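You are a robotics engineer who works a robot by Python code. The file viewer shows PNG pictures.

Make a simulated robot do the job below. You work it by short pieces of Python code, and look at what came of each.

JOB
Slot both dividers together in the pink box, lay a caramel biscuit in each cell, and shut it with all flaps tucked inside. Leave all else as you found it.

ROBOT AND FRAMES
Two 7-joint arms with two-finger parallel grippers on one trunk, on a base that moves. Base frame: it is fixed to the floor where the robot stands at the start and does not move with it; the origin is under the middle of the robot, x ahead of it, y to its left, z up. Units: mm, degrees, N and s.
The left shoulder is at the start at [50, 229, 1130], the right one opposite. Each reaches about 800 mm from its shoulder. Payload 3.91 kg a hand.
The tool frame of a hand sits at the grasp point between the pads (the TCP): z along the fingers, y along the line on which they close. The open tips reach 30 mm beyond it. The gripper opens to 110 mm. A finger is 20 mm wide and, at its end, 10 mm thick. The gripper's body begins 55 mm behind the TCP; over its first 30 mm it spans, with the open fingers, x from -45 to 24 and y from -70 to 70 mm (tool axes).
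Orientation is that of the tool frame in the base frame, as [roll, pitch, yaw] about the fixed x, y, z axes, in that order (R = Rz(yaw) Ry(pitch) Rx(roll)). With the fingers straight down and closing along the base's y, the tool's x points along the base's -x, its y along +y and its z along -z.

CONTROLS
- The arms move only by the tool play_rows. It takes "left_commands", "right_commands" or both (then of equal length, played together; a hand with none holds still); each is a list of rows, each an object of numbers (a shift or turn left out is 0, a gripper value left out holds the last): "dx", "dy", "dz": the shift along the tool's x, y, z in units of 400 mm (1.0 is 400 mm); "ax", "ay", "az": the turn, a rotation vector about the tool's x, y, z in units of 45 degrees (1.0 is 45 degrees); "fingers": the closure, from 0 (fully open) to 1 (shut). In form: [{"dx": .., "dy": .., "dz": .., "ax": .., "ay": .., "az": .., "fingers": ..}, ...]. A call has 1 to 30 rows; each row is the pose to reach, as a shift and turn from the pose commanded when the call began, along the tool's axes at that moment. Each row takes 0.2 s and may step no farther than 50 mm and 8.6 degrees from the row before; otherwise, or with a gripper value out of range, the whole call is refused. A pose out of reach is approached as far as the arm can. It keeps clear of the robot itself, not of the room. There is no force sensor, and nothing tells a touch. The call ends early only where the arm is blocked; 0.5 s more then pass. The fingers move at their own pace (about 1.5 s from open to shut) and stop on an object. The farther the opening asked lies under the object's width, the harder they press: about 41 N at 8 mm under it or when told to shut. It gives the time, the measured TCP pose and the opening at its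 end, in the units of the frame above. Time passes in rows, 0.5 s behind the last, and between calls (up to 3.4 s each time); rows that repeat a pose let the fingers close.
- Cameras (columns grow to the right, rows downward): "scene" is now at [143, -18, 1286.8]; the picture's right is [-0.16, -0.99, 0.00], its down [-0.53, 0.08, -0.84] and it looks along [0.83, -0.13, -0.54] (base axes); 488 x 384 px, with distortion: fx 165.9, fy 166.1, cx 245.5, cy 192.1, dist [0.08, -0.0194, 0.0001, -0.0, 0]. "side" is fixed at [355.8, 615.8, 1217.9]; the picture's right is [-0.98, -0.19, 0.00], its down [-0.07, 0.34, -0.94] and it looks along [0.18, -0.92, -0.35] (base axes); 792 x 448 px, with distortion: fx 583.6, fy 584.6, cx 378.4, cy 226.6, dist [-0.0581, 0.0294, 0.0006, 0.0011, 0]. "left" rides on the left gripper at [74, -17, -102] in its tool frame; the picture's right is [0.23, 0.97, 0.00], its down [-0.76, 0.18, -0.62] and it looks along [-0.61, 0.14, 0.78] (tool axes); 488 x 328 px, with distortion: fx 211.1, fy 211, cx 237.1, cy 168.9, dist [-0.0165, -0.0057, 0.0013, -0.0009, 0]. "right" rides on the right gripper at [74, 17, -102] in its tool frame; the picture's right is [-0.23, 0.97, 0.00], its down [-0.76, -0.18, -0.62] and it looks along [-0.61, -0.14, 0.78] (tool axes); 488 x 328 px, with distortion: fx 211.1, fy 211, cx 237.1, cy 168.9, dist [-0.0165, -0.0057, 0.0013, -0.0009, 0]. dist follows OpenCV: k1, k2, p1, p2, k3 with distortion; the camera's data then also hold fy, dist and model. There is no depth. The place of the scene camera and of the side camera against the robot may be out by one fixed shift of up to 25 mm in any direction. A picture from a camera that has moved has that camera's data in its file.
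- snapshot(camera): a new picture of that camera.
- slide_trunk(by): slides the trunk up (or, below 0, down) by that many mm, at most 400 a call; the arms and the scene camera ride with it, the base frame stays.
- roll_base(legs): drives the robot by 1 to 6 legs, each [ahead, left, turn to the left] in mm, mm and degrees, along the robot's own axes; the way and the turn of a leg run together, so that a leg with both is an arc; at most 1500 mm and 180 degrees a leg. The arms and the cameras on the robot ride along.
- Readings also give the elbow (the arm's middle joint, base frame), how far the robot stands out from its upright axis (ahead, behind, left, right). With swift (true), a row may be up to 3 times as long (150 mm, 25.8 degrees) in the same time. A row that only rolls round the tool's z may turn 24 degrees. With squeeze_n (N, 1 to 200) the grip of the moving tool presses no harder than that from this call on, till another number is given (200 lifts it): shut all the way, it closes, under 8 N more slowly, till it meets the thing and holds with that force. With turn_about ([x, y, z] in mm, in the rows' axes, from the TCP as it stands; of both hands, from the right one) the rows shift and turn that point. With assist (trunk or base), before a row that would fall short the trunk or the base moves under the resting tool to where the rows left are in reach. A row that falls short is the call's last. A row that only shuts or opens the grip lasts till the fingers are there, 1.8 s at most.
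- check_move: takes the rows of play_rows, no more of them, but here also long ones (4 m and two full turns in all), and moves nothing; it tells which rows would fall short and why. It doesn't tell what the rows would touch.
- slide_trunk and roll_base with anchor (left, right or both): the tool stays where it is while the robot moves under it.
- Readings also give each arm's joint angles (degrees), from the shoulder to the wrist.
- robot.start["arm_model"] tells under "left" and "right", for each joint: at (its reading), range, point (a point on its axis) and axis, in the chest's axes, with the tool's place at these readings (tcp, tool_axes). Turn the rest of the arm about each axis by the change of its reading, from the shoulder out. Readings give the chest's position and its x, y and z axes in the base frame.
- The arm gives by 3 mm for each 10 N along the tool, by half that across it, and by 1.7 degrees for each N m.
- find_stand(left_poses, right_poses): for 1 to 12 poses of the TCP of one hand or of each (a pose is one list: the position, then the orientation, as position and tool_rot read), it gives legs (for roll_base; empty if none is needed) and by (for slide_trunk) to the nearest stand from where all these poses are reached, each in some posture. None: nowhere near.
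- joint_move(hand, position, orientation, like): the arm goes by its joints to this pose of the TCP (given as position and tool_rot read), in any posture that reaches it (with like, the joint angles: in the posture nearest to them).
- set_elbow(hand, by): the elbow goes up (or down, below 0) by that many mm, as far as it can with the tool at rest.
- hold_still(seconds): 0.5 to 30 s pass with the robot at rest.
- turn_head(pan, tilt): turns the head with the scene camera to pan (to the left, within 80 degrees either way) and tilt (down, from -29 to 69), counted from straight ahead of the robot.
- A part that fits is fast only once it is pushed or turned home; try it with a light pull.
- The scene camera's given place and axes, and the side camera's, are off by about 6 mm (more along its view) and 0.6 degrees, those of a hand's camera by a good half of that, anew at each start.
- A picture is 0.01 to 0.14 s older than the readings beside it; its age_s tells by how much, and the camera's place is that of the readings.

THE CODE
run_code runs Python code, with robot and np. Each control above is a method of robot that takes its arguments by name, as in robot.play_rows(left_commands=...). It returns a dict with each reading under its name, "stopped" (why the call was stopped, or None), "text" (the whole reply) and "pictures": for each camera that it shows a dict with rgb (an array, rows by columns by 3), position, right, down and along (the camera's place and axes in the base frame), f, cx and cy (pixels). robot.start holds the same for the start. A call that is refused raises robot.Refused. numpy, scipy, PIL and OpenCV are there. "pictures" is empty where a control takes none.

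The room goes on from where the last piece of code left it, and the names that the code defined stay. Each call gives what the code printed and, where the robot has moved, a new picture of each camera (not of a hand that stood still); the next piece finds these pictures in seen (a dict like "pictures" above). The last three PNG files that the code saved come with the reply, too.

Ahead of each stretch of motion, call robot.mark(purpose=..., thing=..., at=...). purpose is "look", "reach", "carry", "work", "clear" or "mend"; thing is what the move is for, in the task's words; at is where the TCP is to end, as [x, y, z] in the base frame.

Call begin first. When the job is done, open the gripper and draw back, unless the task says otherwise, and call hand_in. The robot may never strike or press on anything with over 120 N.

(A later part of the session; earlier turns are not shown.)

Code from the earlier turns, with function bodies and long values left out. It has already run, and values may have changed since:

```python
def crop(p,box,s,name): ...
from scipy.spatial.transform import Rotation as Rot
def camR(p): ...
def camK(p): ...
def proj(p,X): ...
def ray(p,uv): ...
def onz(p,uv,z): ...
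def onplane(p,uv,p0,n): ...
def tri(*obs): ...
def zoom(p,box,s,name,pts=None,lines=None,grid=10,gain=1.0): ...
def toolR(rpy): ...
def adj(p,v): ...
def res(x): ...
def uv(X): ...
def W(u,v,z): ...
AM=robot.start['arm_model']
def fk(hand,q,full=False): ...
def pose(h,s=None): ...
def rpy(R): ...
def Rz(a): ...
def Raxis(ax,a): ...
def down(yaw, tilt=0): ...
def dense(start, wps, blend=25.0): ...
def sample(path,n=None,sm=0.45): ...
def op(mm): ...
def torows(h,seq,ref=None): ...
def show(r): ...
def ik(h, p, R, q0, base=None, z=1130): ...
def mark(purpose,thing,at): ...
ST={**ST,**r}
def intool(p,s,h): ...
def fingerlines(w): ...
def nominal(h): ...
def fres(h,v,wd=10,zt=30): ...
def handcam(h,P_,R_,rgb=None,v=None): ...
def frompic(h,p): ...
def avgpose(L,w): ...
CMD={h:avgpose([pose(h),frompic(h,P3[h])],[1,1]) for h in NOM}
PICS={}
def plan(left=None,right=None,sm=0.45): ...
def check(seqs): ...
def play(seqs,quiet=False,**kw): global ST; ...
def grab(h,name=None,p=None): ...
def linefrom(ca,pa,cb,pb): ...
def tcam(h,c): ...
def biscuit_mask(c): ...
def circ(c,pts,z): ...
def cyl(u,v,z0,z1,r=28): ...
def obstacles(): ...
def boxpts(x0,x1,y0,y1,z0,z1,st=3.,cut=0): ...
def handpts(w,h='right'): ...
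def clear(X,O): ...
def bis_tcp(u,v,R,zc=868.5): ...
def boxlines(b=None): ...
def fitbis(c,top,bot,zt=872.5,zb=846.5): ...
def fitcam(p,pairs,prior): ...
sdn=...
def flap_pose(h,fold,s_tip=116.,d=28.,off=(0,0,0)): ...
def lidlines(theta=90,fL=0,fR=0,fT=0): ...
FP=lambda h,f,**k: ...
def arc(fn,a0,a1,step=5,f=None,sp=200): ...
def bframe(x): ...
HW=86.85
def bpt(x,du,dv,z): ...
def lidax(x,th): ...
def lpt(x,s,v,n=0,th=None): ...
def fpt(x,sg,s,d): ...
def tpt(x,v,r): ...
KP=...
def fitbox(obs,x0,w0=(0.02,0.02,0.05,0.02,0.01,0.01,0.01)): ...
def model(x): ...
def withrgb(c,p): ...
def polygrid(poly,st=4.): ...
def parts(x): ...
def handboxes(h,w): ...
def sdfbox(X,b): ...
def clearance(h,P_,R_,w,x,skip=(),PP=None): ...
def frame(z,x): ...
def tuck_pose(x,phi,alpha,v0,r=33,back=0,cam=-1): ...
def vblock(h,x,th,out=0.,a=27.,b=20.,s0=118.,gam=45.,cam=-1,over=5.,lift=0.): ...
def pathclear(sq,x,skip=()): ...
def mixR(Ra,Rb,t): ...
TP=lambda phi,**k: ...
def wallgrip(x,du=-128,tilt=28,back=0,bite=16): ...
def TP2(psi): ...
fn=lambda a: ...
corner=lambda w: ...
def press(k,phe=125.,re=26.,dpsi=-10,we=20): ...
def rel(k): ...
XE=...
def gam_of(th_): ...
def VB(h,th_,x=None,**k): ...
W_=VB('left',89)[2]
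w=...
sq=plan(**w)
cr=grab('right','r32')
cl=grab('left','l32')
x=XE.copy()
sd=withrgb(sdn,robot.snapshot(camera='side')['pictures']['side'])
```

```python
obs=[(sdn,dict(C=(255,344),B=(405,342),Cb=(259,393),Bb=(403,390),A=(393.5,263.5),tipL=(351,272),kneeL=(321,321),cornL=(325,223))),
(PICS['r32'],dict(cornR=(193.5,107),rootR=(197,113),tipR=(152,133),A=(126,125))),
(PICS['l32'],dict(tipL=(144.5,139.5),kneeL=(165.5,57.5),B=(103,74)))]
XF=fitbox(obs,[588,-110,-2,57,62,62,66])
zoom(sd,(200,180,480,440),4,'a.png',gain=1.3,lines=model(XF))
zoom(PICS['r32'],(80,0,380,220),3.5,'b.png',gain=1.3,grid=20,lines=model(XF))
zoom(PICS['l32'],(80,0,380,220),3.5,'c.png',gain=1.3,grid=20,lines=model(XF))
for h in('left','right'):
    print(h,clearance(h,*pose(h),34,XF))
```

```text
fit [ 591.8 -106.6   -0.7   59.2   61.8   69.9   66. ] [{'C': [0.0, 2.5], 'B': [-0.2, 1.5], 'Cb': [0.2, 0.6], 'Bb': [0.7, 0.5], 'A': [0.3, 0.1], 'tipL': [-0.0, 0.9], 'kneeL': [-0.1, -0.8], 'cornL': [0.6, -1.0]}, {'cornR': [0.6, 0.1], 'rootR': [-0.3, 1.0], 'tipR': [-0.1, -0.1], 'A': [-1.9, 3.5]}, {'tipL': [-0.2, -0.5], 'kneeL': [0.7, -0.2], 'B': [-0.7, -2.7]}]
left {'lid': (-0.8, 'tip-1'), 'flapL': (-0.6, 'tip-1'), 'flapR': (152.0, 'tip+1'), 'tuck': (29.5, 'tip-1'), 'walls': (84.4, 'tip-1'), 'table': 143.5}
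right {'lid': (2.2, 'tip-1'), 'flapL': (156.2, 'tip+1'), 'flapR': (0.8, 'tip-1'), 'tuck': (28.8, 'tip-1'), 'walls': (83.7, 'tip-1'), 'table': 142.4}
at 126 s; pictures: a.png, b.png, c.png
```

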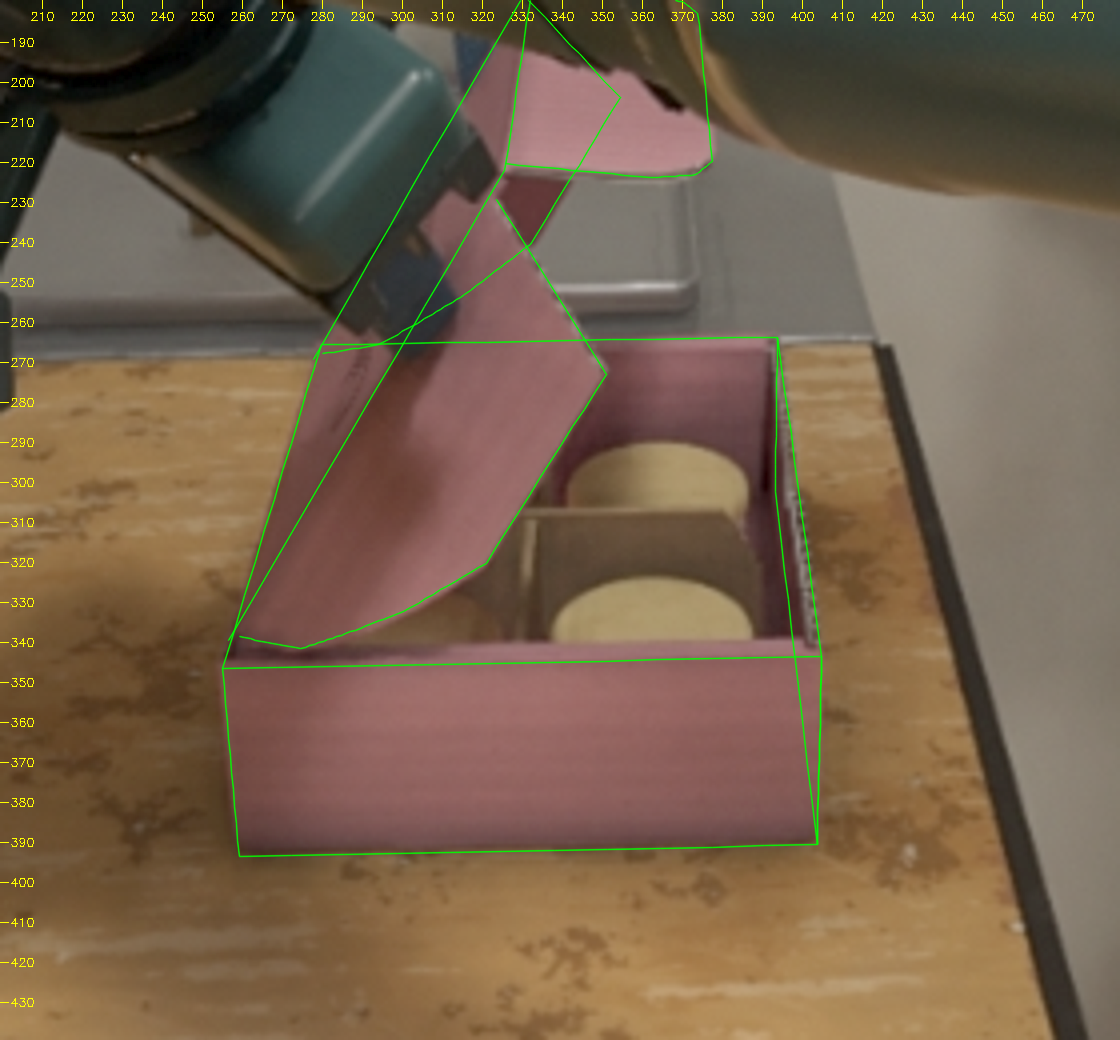

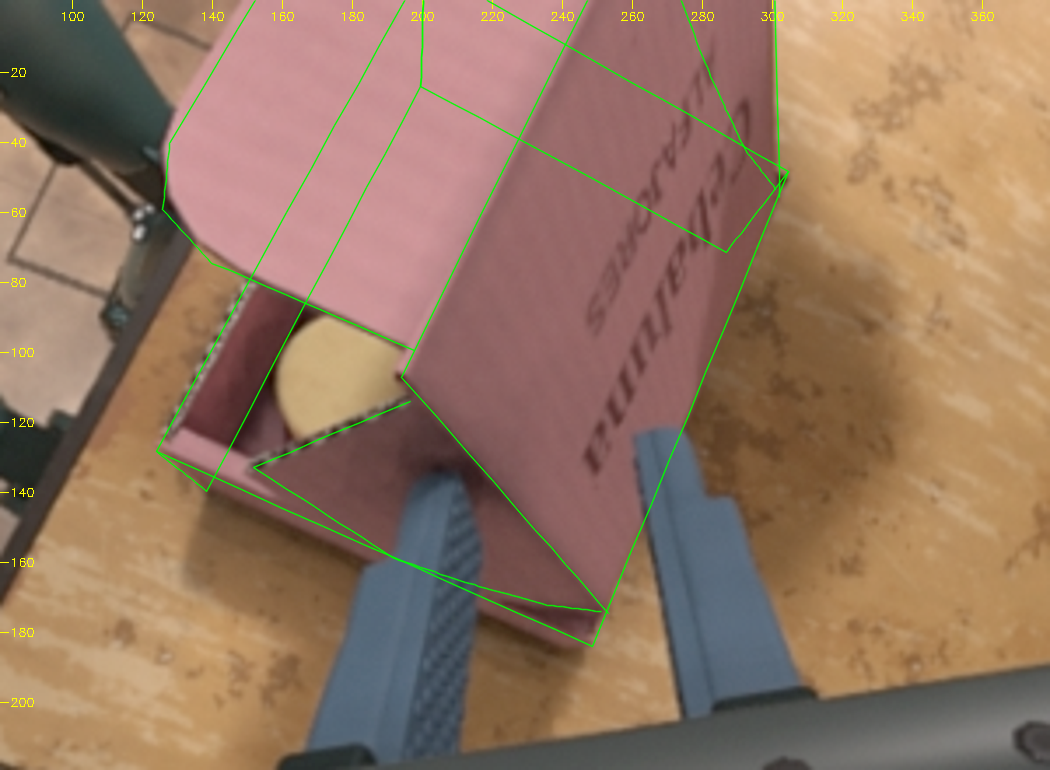

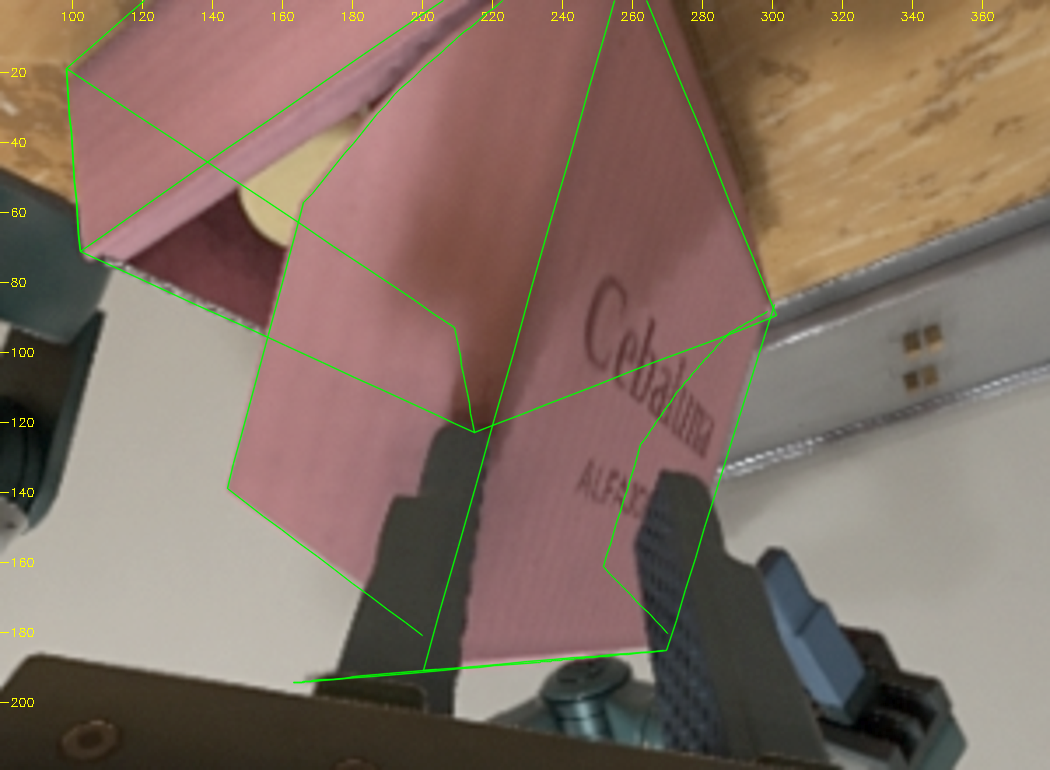

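```python
def VB2(h,th_,x,out=0.,a=36.,b=40.,s0=114.,over=8.,lift=0.):
    return vblock(h,x,th_,out=out,a=a,b=b,s0=s0,gam=gam_of(th_),cam=1 if h=='right' else -1,over=over,lift=lift)
def tipsin(h,P_,R_,w,x,th=None):
    o,S,N,bv=lidax(x,x[3] if th is None else th);O=bv*(1 if h=='left' else -1);out=[]
    for g in(-1,1):
        for xx in(-10,10):
            X=P_+R_@[xx,g*w/2,30]-o;out.append(np.round([X@S,X@O-HW,X@N],1).tolist())
    return out
for h in('left','right'):
    print(h,'now',tipsin(h,*pose(h),34,XF),'cmd',tipsin(h,*CMD[h],34,XF))
    q=np.array(ST[h+'_joint angles'],float)
    for th_,out,fl in[(60,31,56),(60,0,97),(45,0,97),(33,0,97),(30,4,89),(25,4,89)]:
        P_,R_,w=VB2(h,th_,XF,out);x=XF.copy();x[3]=th_;x[4]=x[5]=fl
        q,e,pts=ik(h,P_,R_,q,z=1128)
        print(th_,out,uv(P_)[0],'w',round(w,1),'ik',round(e,1),np.round(q),'elb',uv(pts[3])[0],tipsin(h,P_,R_,w,x),clearance(h,P_,R_,w,x))
print(AM['left']['range'],AM['right']['range'])
```

```text
left now [[114.3, -0.9, -2.8], [97.4, 8.7, -7.4], [111.2, -19.7, -31.0], [94.3, -10.1, -35.6]] cmd [[113.6, -4.2, 1.6], [96.7, 5.4, -3.0], [110.5, -23.1, -26.5], [93.6, -13.5, -31.1]]
60 31 [ 535.6   12.1 1008.1] w 52.4 ik 0.0 [ 101.   39. -101.   90.  -45.   69.   76.] elb [ 371.4  341.3 1173.8] [[114.0, 27.5, 36.0], [97.4, 35.6, 28.2], [114.0, -9.0, -1.6], [97.4, -1.0, -9.4]] {'lid': (0.9, 'tip+1'), 'flapL': (1.1, 'tip-1'), 'flapR': (156.4, 'tip+1'), 'tuck': (25.9, 'fin+1'), 'walls': (74.0, 'tip-1'), 'table': 126.2}
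60 0 [ 535.2  -18.9 1008.1] w 52.4 ik 0.0 [ 101.   35. -101.   90.  -45.   66.   79.] elb [ 384.   321.9 1176. ] [[114.0, -3.5, 36.0], [97.4, 4.6, 28.2], [114.0, -40.0, -1.6], [97.4, -32.0, -9.4]] {'lid': (1.2, 'tip+1'), 'flapL': (-0.6, 'tip-1'), 'flapR': (125.3, 'tip+1'), 'tuck': (23.1, 'fin+1'), 'walls': (67.1, 'tip-1'), 'table': 126.2}
45 0 [511.6 -18.1 987.7] w 52.4 ik 0.0 [ 100.   41. -102.  103.  -54.   54.   77.] elb [ 365.7  350.1 1168.2] [[114.0, -3.5, 36.0], [96.4, 3.4, 29.4], [114.0, -40.0, -1.6], [96.4, -33.2, -8.2]] {'lid': (1.2, 'tip+1'), 'flapL': (-0.6, 'tip-1'), 'flapR': (125.3, 'tip+1'), 'tuck': (25.4, 'fin+1'), 'walls': (42.8, 'tip-1'), 'table': 101.8}
33 0 [497.3 -17.7 967.7] w 52.4 ik 0.0 [  99.   45. -104.  110.  -62.   45.   75.] elb [ 354.2  365.3 1159.9] [[114.0, -3.5, 36.0], [95.7, 2.4, 30.3], [114.0, -40.0, -1.6], [95.7, -34.2, -7.3]] {'lid': (1.2, 'tip+1'), 'flapL': (-0.6, 'tip-1'), 'flapR': (125.3, 'tip+1'), 'tuck': (27.3, 'fin+1'), 'walls': (21.2, 'tip-1'), 'table': 80.2}
30 4 [494.5 -13.6 962.4] w 52.4 ik 0.0 [  99.   46. -105.  112.  -64.   44.   74.] elb [ 349.5  371.  1157.1] [[114.0, 0.5, 36.0], [95.6, 6.1, 30.6], [114.0, -36.0, -1.6], [95.6, -30.4, -7.0]] {'lid': (1.2, 'tip+1'), 'flapL': (-1.6, 'tip-1'), 'flapR': (129.4, 'tip+1'), 'tuck': (27.8, 'fin+1'), 'walls': (15.7, 'tip-1'), 'table': 74.6}
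25 4 [490.4 -13.5 953.2] w 52.4 ik 0.0 [  98.   47. -106.  115.  -68.   40.   73.] elb [ 346.   375.2 1153.3] [[114.0, 0.5, 36.0], [95.3, 5.7, 31.0], [114.0, -36.0, -1.6], [95.3, -30.8, -6.6]] {'lid': (1.2, 'tip+1'), 'flapL': (-1.6, 'tip-1'), 'flapR': (129.4, 'tip+1'), 'tuck': (28.6, 'fin+1'), 'walls': (6.3, 'tip-1'), 'table': 65.2}
right now [[99.3, 13.3, -2.1], [116.0, 3.1, 2.2], [95.8, -4.4, -30.9], [112.5, -14.6, -26.6]] cmd [[99.0, 11.0, 0.8], [115.7, 0.8, 5.0], [95.4, -6.7, -28.0], [112.1, -16.9, -23.8]]
60 31 [ 532.6 -223.8 1008.1] w 52.4 ik 0.0 [ 70.  45. -55.  92. -68.  93. -96.] elb [ 343.9 -505.9 1058.1] [[97.4, 35.6, 28.2], [114.0, 27.5, 36.0], [97.4, -1.0, -9.4], [114.0, -9.0, -1.6]] {'lid': (0.7, 'tip+1'), 'flapL': (156.4, 'tip+1'), 'flapR': (1.1, 'tip-1'), 'tuck': (25.9, 'fin+1'), 'walls': (74.0, 'tip-1'), 'table': 126.2}
60 0 [ 533.  -192.8 1008.1] w 52.4 ik 0.0 [ 70.  41. -56.  93. -69.  91. -93.] elb [ 357.2 -490.2 1056.2] [[97.4, 4.6, 28.2], [114.0, -3.5, 36.0], [97.4, -32.0, -9.4], [114.0, -40.0, -1.6]] {'lid': (0.7, 'tip+1'), 'flapL': (125.3, 'tip+1'), 'flapR': (-0.6, 'tip-1'), 'tuck': (23.1, 'fin+1'), 'walls': (67.1, 'tip-1'), 'table': 126.2}
45 0 [ 509.4 -193.   987.7] w 52.4 ik 0.0 [ 64.  48. -55. 105. -74.  81. -98.] elb [ 326.1 -517.5 1041.8] [[96.4, 3.4, 29.4], [114.0, -3.5, 36.0], [96.4, -33.2, -8.2], [114.0, -40.0, -1.6]] {'lid': (0.6, 'tip+1'), 'flapL': (125.3, 'tip+1'), 'flapR': (-0.6, 'tip-1'), 'tuck': (25.4, 'fin+1'), 'walls': (42.8, 'tip-1'), 'table': 101.8}
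33 0 [ 495.1 -193.1  967.7] w 52.4 ik 0.0 [  58.   53.  -54.  113.  -79.   73. -104.] elb [ 301.6 -534.3 1032.7] [[95.7, 2.4, 30.3], [114.0, -3.5, 36.0], [95.7, -34.2, -7.3], [114.0, -40.0, -1.6]] {'lid': (0.6, 'tip+1'), 'flapL': (125.3, 'tip+1'), 'flapR': (-0.6, 'tip-1'), 'tuck': (27.3, 'fin+1'), 'walls': (21.2, 'tip-1'), 'table': 80.2}
30 4 [ 492.2 -197.1  962.4] w 52.4 ik 0.0 [  57.   54.  -53.  114.  -80.   71. -107.] elb [ 293.2 -539.9 1031.6] [[95.6, 6.1, 30.6], [114.0, 0.5, 36.0], [95.6, -30.4, -7.0], [114.0, -36.0, -1.6]] {'lid': (0.5, 'tip+1'), 'flapL': (129.4, 'tip+1'), 'flapR': (-1.6, 'tip-1'), 'tuck': (27.8, 'fin+1'), 'walls': (15.7, 'tip-1'), 'table': 74.6}
25 4 [ 488.  -197.1  953.2] w 52.4 ik 0.0 [  54.   56.  -53.  116.  -82.   68. -110.] elb [ 283.7 -545.1 1028.7] [[95.3, 5.7, 31.0], [114.0, 0.5, 36.0], [95.3, -30.8, -6.6], [114.0, -36.0, -1.6]] {'lid': (0.5, 'tip+1'), 'flapL': (129.4, 'tip+1'), 'flapR': (-1.6, 'tip-1'), 'tuck': (28.6, 'fin+1'), 'walls': (6.3, 'tip-1'), 'table': 65.2}
[[-66.0, 170.0], [-23.0, 147.0], [-147.0, 147.0], [2.0, 144.0], [-164.0, 164.0], [-115.0, 115.0], [-172.0, 172.0]] [[-66.0, 170.0], [-23.0, 147.0], [-147.0, 147.0], [2.0, 144.0], [-164.0, 164.0], [-115.0, 115.0], [-172.0, 172.0]]
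at 126 s; pictures: none, as the robot has not moved
```

```python
XG=XF.copy();XG[1]=-107.2
wp={}
for h in('left','right'):
    o,S,N,bv=lidax(XG,59);O=bv*(1 if h=='left' else -1)
    P1,R1,w=VB2(h,61,XG,out=32)
    P0,R0=CMD[h]
    wp[h]=[(P0+7*O-1*N,R0,op(35),25),(P1,R1,op(w),45)]
sq=plan(**wp)
for h in sq:
    for P_,R_,f in sq[h]:
        t=tipsin(h,P_,R_,110*(1-f),XG,60);print(h,[a for a in t if a[0]>105])
print(check(sq))
```

```text
left [[113.6, -2.5, 3.0], [110.8, -21.5, -25.2]]
left [[113.7, 0.8, 3.6], [110.9, -18.8, -25.2]]
left [[113.9, 6.6, 7.9], [111.3, -15.2, -22.7]]
left [[114.2, 13.9, 16.2], [112.0, -12.3, -17.0]]
left [[114.5, 21.5, 25.8], [113.0, -10.0, -10.0]]
left [[114.6, 26.6, 31.8], [113.7, -8.5, -5.3]]
left [[114.6, 28.5, 34.0], [114.0, -8.0, -3.6]]
right [[115.6, 1.1, 6.5], [112.4, -16.7, -22.4]]
right [[115.6, 3.7, 6.7], [112.4, -14.4, -22.6]]
right [[115.6, 8.6, 10.2], [112.5, -11.7, -20.8]]
right [[115.5, 15.1, 17.4], [112.9, -9.6, -16.1]]
right [[115.1, 22.2, 26.4], [113.4, -8.7, -9.6]]
right [[114.8, 26.8, 32.0], [113.8, -8.2, -5.2]]
right [[114.6, 28.5, 34.0], [114.0, -8.0, -3.6]]
every row is in reach
at 126 s; pictures: scene, side
```

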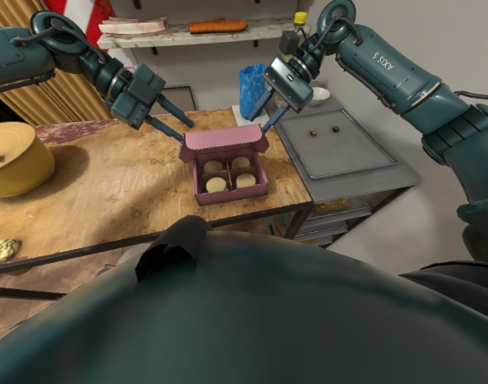

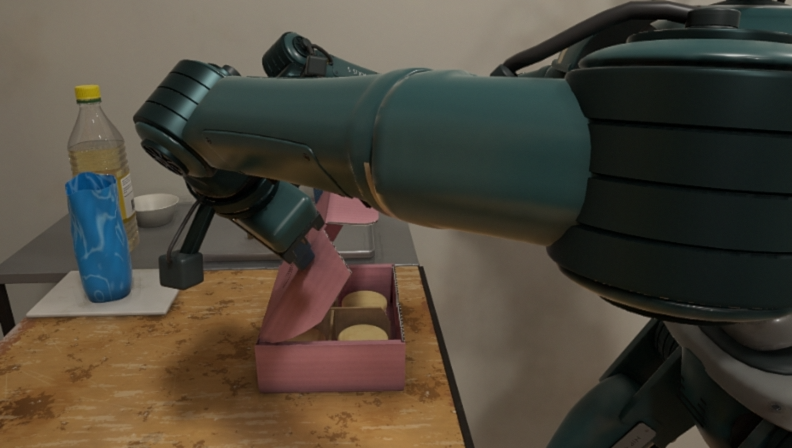

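```python
mark('mend','side flaps of the pink box',sq['right'][-1][0])
r=play(sq)
```

```text
t 128.4 stopped None rows 7
  left cmd [ 537.4   12.4 1009.2] err [-0.4  1.2  0.2] [-0.19, -0.12, 0.14] open 52.3 q [101.8, 38.7, -102.4, 89.6, -43.5, 68.9, 75.6] elbow [ 372.3  340.1 1177.7] out [563.0, 295.0, 476.0, 510.0]
  right cmd [ 534.3 -225.4 1009.2] err [ 1.6  0.9 -0. ] [0.12, -0.08, 0.07] open 52.3 q [69.4, 44.9, -55.3, 91.1, -67.8, 93.6, -96.7] elbow [ 343.6 -504.5 1061.5] out [563.0, 295.0, 476.0, 510.0]
at 129 s; pictures: scene, right, left, side
```

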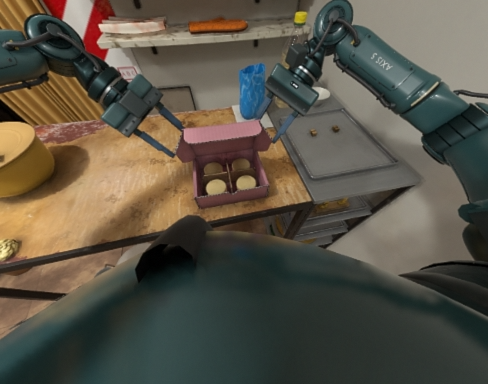

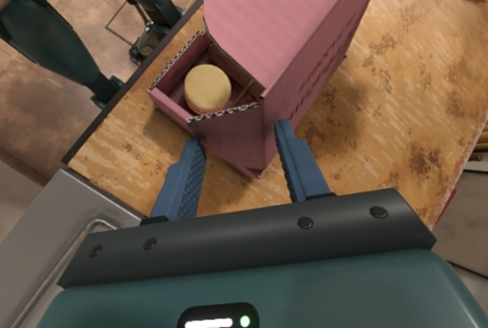

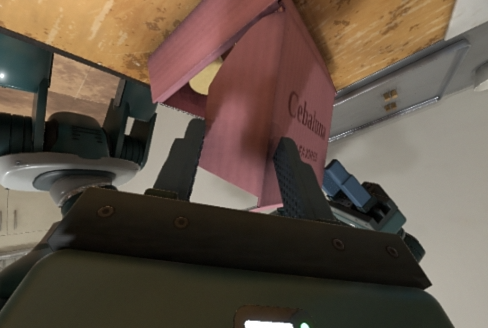

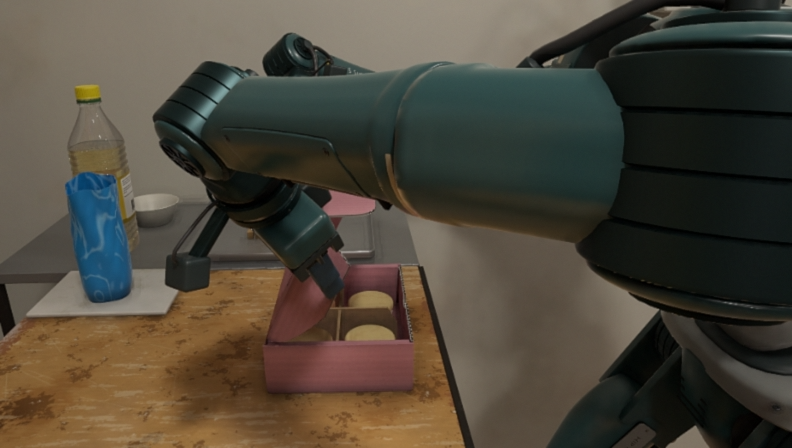

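```python
cr=grab('right','r33');cl=grab('left','l33');sd=withrgb(sdn,seen['side']);PICS['side33']=sd
x0=XG.copy();x0[0]=583;x0[3]=65;x0[4]=57;x0[5]=57
zoom(sd,(220,180,460,420),4.5,'a.png',gain=1.3)
zoom(cr,(120,0,380,220),4.2,'b.png',gain=1.4,grid=10)
zoom(cl,(120,0,380,230),4.2,'c.png',gain=1.4,grid=10)
```

```text
at 129 s; pictures: a.png, b.png, c.png
```

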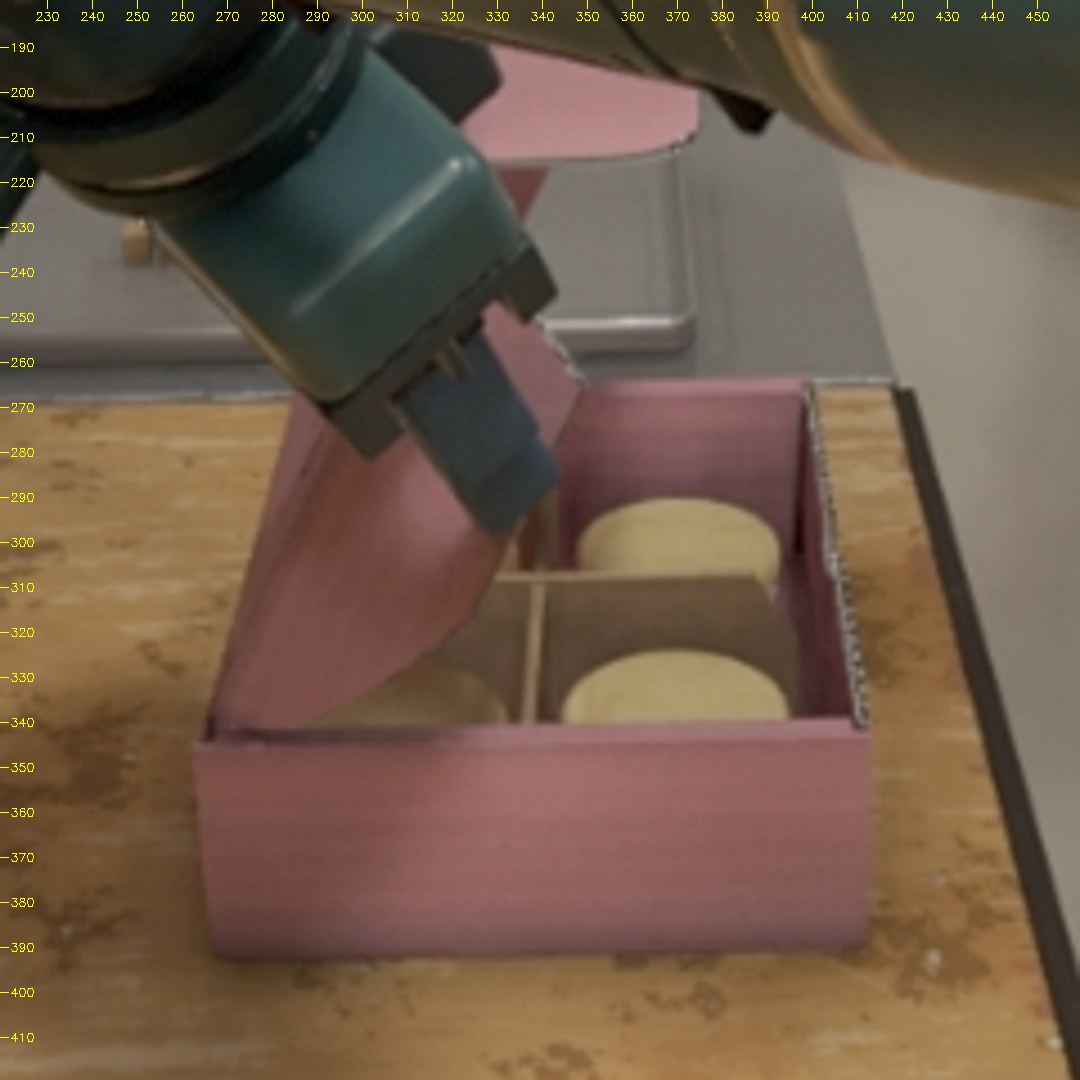

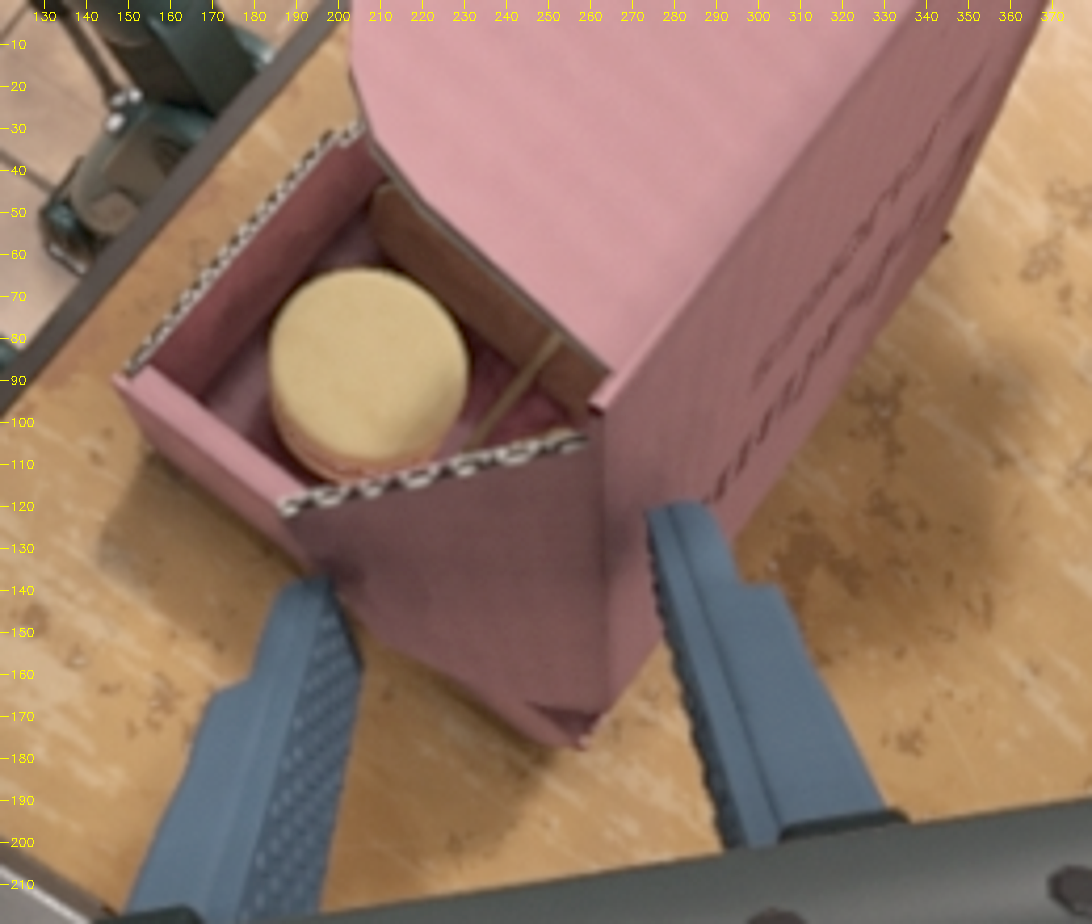

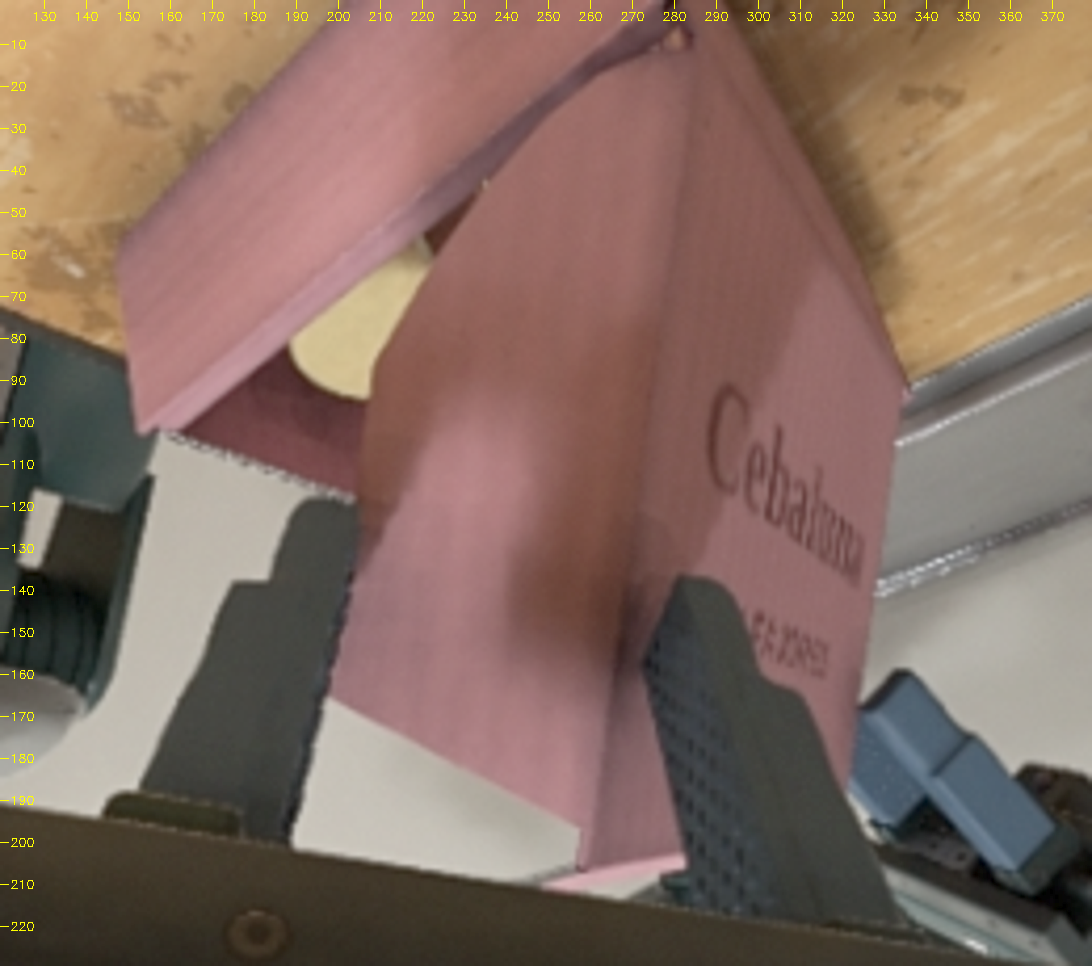

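```python
obs=[(sdn,dict(C=(262.5,344.5),B=(413,343),Cb=(267,393),Bb=(411.5,390),A=(399.5,263.5),tipL=(349.5,265),kneeL=(323.5,316))),
(cr,dict(cornR=(261.5,96),rootR=(258.5,103.5),tipR=(186,120),A=(146,90),D=(258,177.5))),
(cl,dict(kneeL=(208.5,88),B=(152,102.5),Bb=(147,60),cornL=(258.5,206)))]
XH=fitbox(obs,x0)
zoom(sd,(220,180,460,420),4.5,'a.png',gain=1.3,lines=model(XH))
zoom(cr,(120,0,380,220),4.2,'b.png',gain=1.4,grid=10,lines=model(XH))
zoom(cl,(120,0,380,230),4.2,'c.png',gain=1.4,grid=10,lines=model(XH))
for h in('left','right'):
    print(h,tipsin(h,*CMD[h],52.3,XH),clearance(h,*CMD[h],52.3,XH))
```

```text
fit [ 583.6 -107.    -0.6   64.7   57.3   57.3   66. ] [{'C': [1.1, 1.5], 'B': [0.1, -0.2], 'Cb': [0.4, 0.2], 'Bb': [0.2, -0.3], 'A': [0.2, -0.3], 'tipL': [-0.6, -0.7], 'kneeL': [0.3, -1.3]}, {'cornR': [0.0, -0.6], 'rootR': [-0.5, -0.3], 'tipR': [1.2, 0.1], 'A': [-0.3, 0.9], 'D': [-0.2, -0.8]}, {'kneeL': [1.4, -1.1], 'B': [1.0, -0.9], 'Bb': [0.7, -2.0], 'cornL': [-0.5, 0.7]}]
left [[107.7, 28.7, 35.6], [91.8, 36.7, 26.6], [110.2, -7.9, -1.8], [94.3, 0.2, -10.7]] {'lid': (1.4, 'tip+1'), 'flapL': (3.3, 'tip-1'), 'flapR': (157.5, 'tip+1'), 'tuck': (27.5, 'fin+1'), 'walls': (75.9, 'tip-1'), 'table': 127.7}
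right [[92.1, 36.5, 27.3], [108.0, 28.3, 36.2], [94.5, 0.1, -10.2], [110.4, -8.0, -1.3]] {'lid': (0.4, 'tip+1'), 'flapL': (157.4, 'tip+1'), 'flapR': (2.7, 'tip-1'), 'tuck': (27.0, 'fin+1'), 'walls': (75.8, 'tip-1'), 'table': 127.7}
at 129 s; pictures: a.png, b.png, c.png
```

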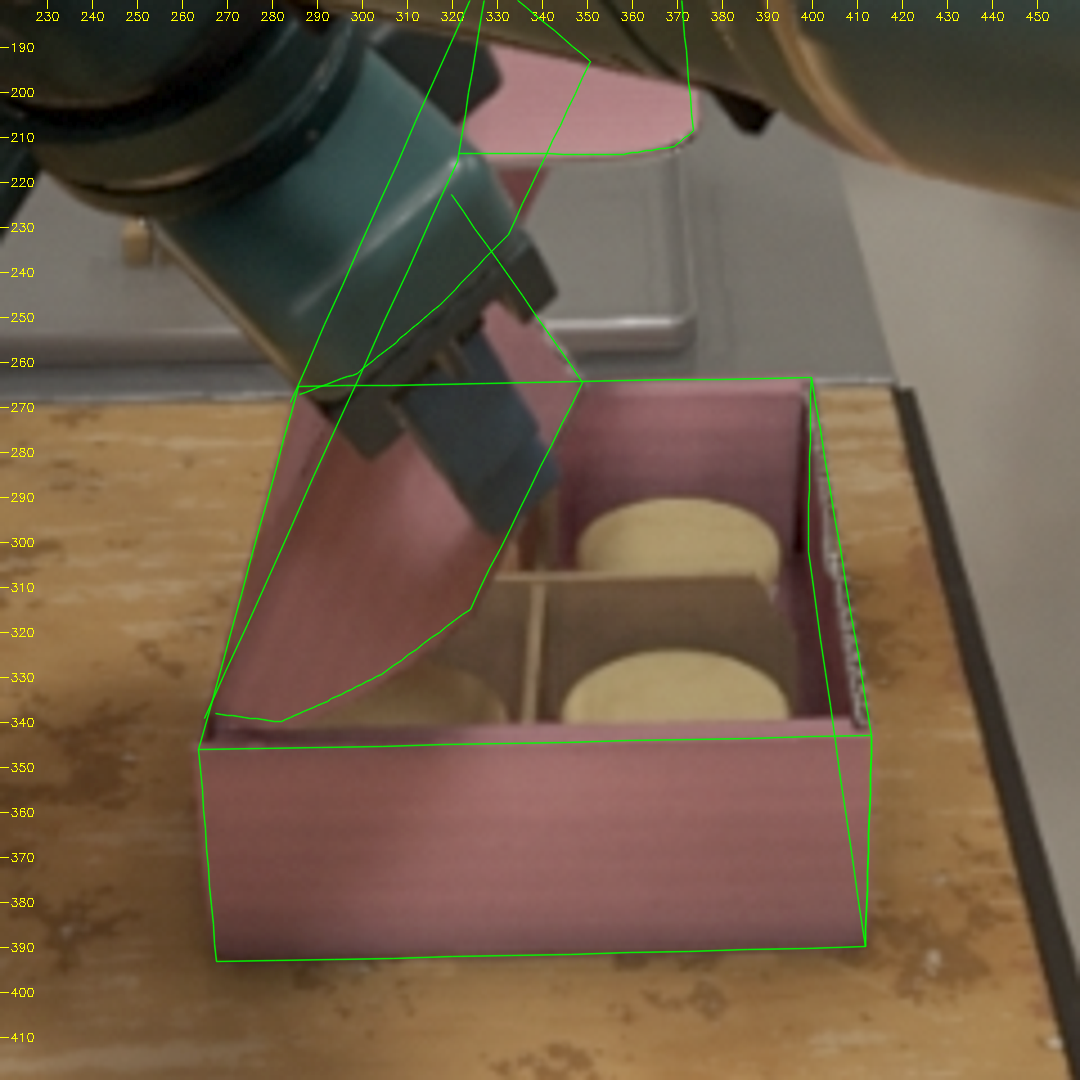

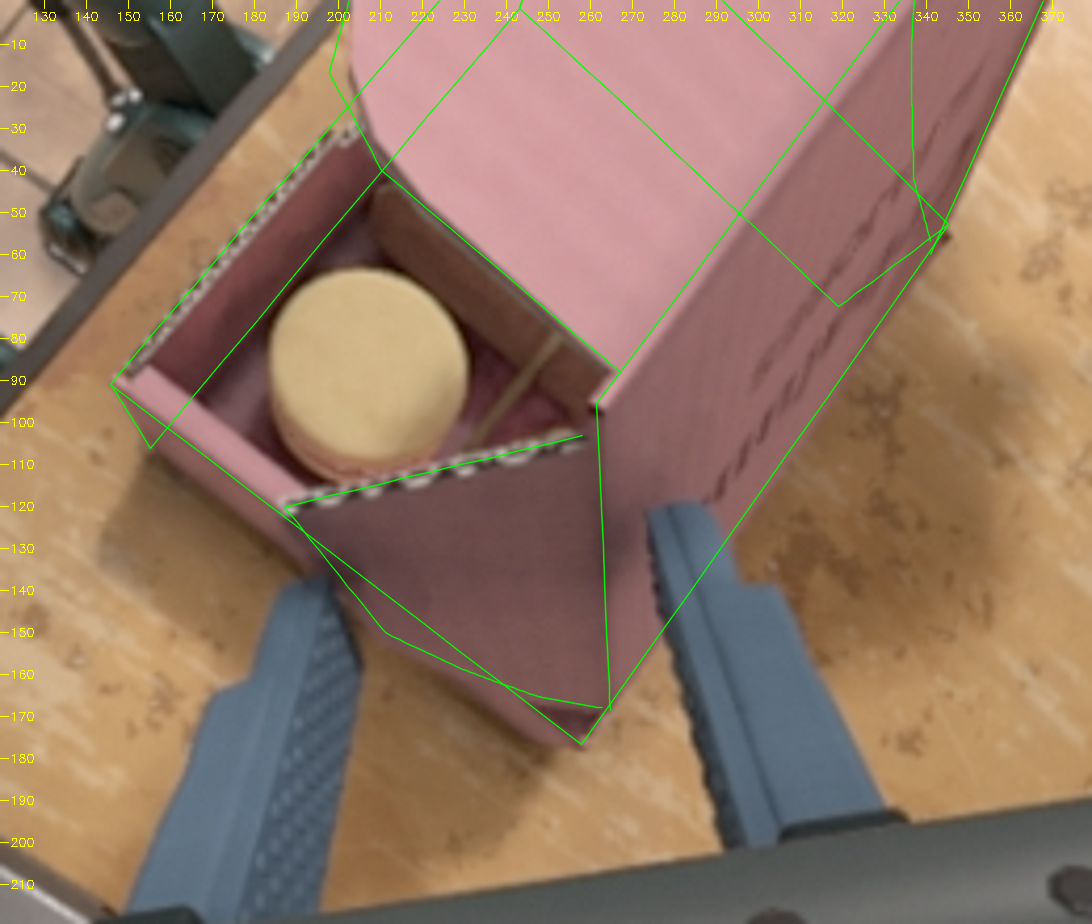

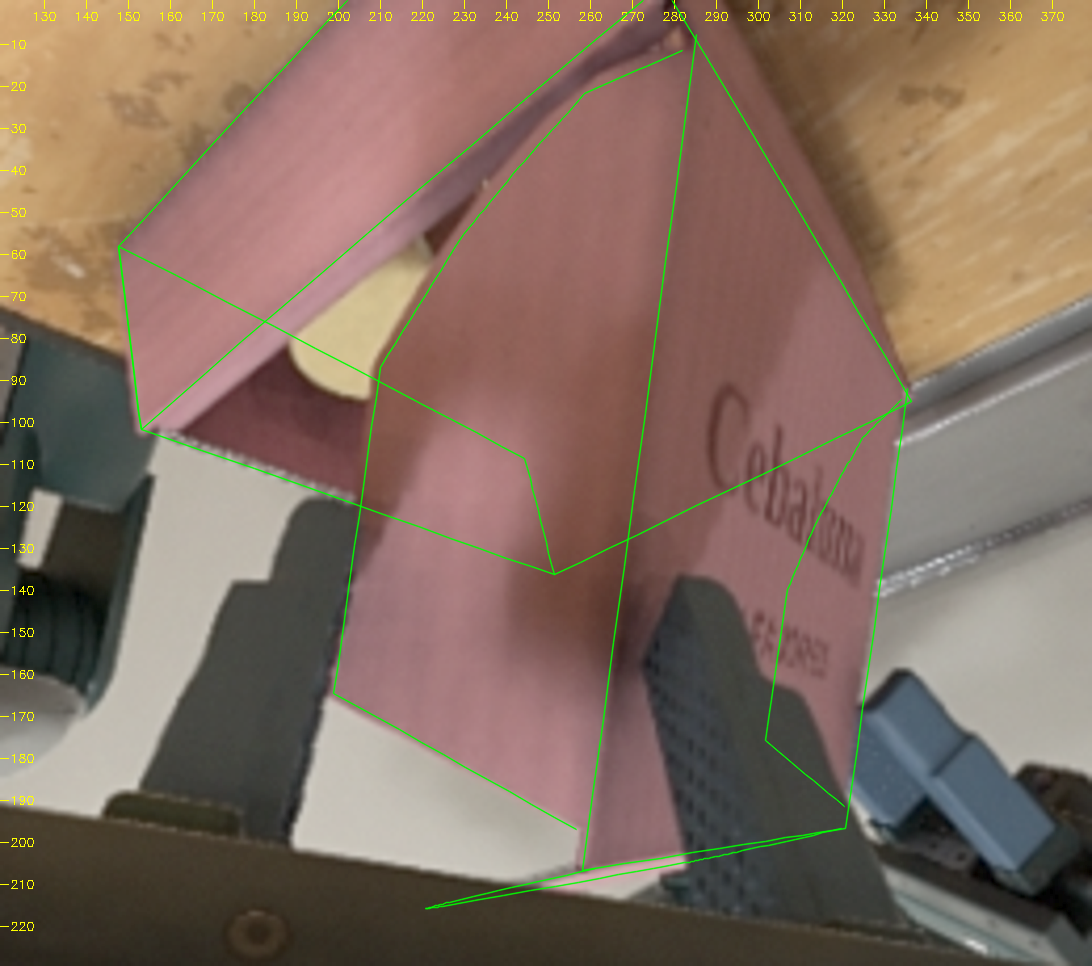

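```python
wp={}
for h in('left','right'):
    P1,R1,w=VB2(h,64.5,XH,out=0,s0=111)
    wp[h]=[(P1,R1,op(w),35)]
sq=plan(**wp)
for h in sq: print(h,uv(sq[h][-1][0]),uv(CMD[h][0]),np.degrees(Rot.from_matrix(sq[h][-1][1]@CMD[h][1].T).magnitude()))
mark('work','side flaps of the pink box',sq['right'][-1][0])
r=play(sq)
```

```text
left [[ 536.1  -19.8 1010.3]] [[ 537.4   12.4 1009.2]] 2.7937879598010515
right [[ 534.4 -193.3 1010.3]] [[ 534.3 -225.4 1009.2]] 2.740664604713613
t 130.4 stopped None rows 7
  left cmd [ 536.1  -19.8 1010.3] err [1.5 0.2 0.4] [-0.26, -0.12, -0.2] open 52.5 q [101.4, 33.1, -102.1, 86.4, -42.4, 68.9, 78.9] elbow [ 388.7  317.1 1179.7] out [571.0, 295.0, 450.0, 491.0]
  right cmd [ 534.4 -193.3 1010.3] err [ 1.  -1.5  0. ] [0.11, -0.04, 0.02] open 52.5 q [70.8, 40.3, -56.8, 89.7, -68.3, 93.5, -92.0] elbow [ 363.5 -482.3 1061. ] out [571.0, 295.0, 450.0, 491.0]
at 130 s; pictures: scene, right, left, side
```

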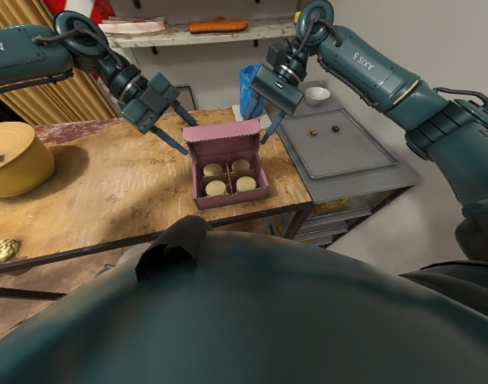

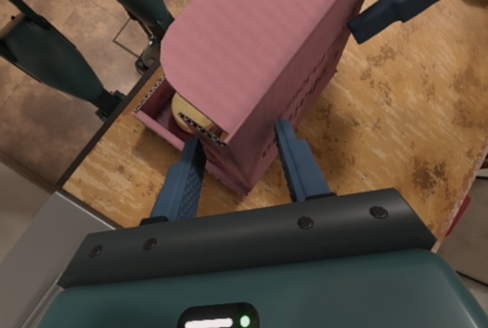

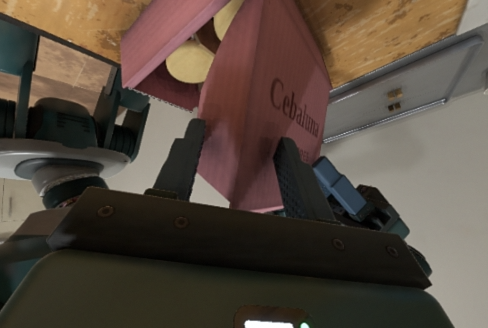

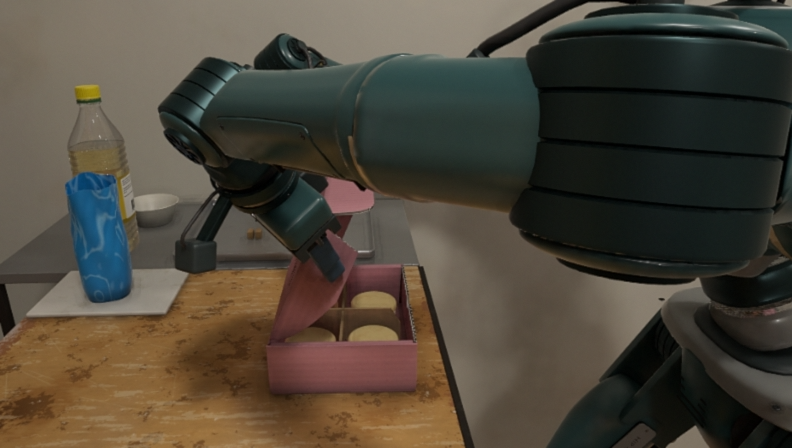

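```python
cr=grab('right','r34');cl=grab('left','l34');sd=withrgb(sdn,seen['side']);PICS['side34']=sd
x0=XH.copy();x0[0]=580;x0[3]=66.5;x0[4]=95;x0[5]=95
zoom(sd,(220,180,460,420),4.5,'a.png',gain=1.3)
zoom(cr,(110,0,370,220),4.2,'b.png',gain=1.4,grid=10)
zoom(cl,(100,0,360,230),4.2,'c.png',gain=1.4,grid=10)
```

```text
at 130 s; pictures: a.png, b.png, c.png
```

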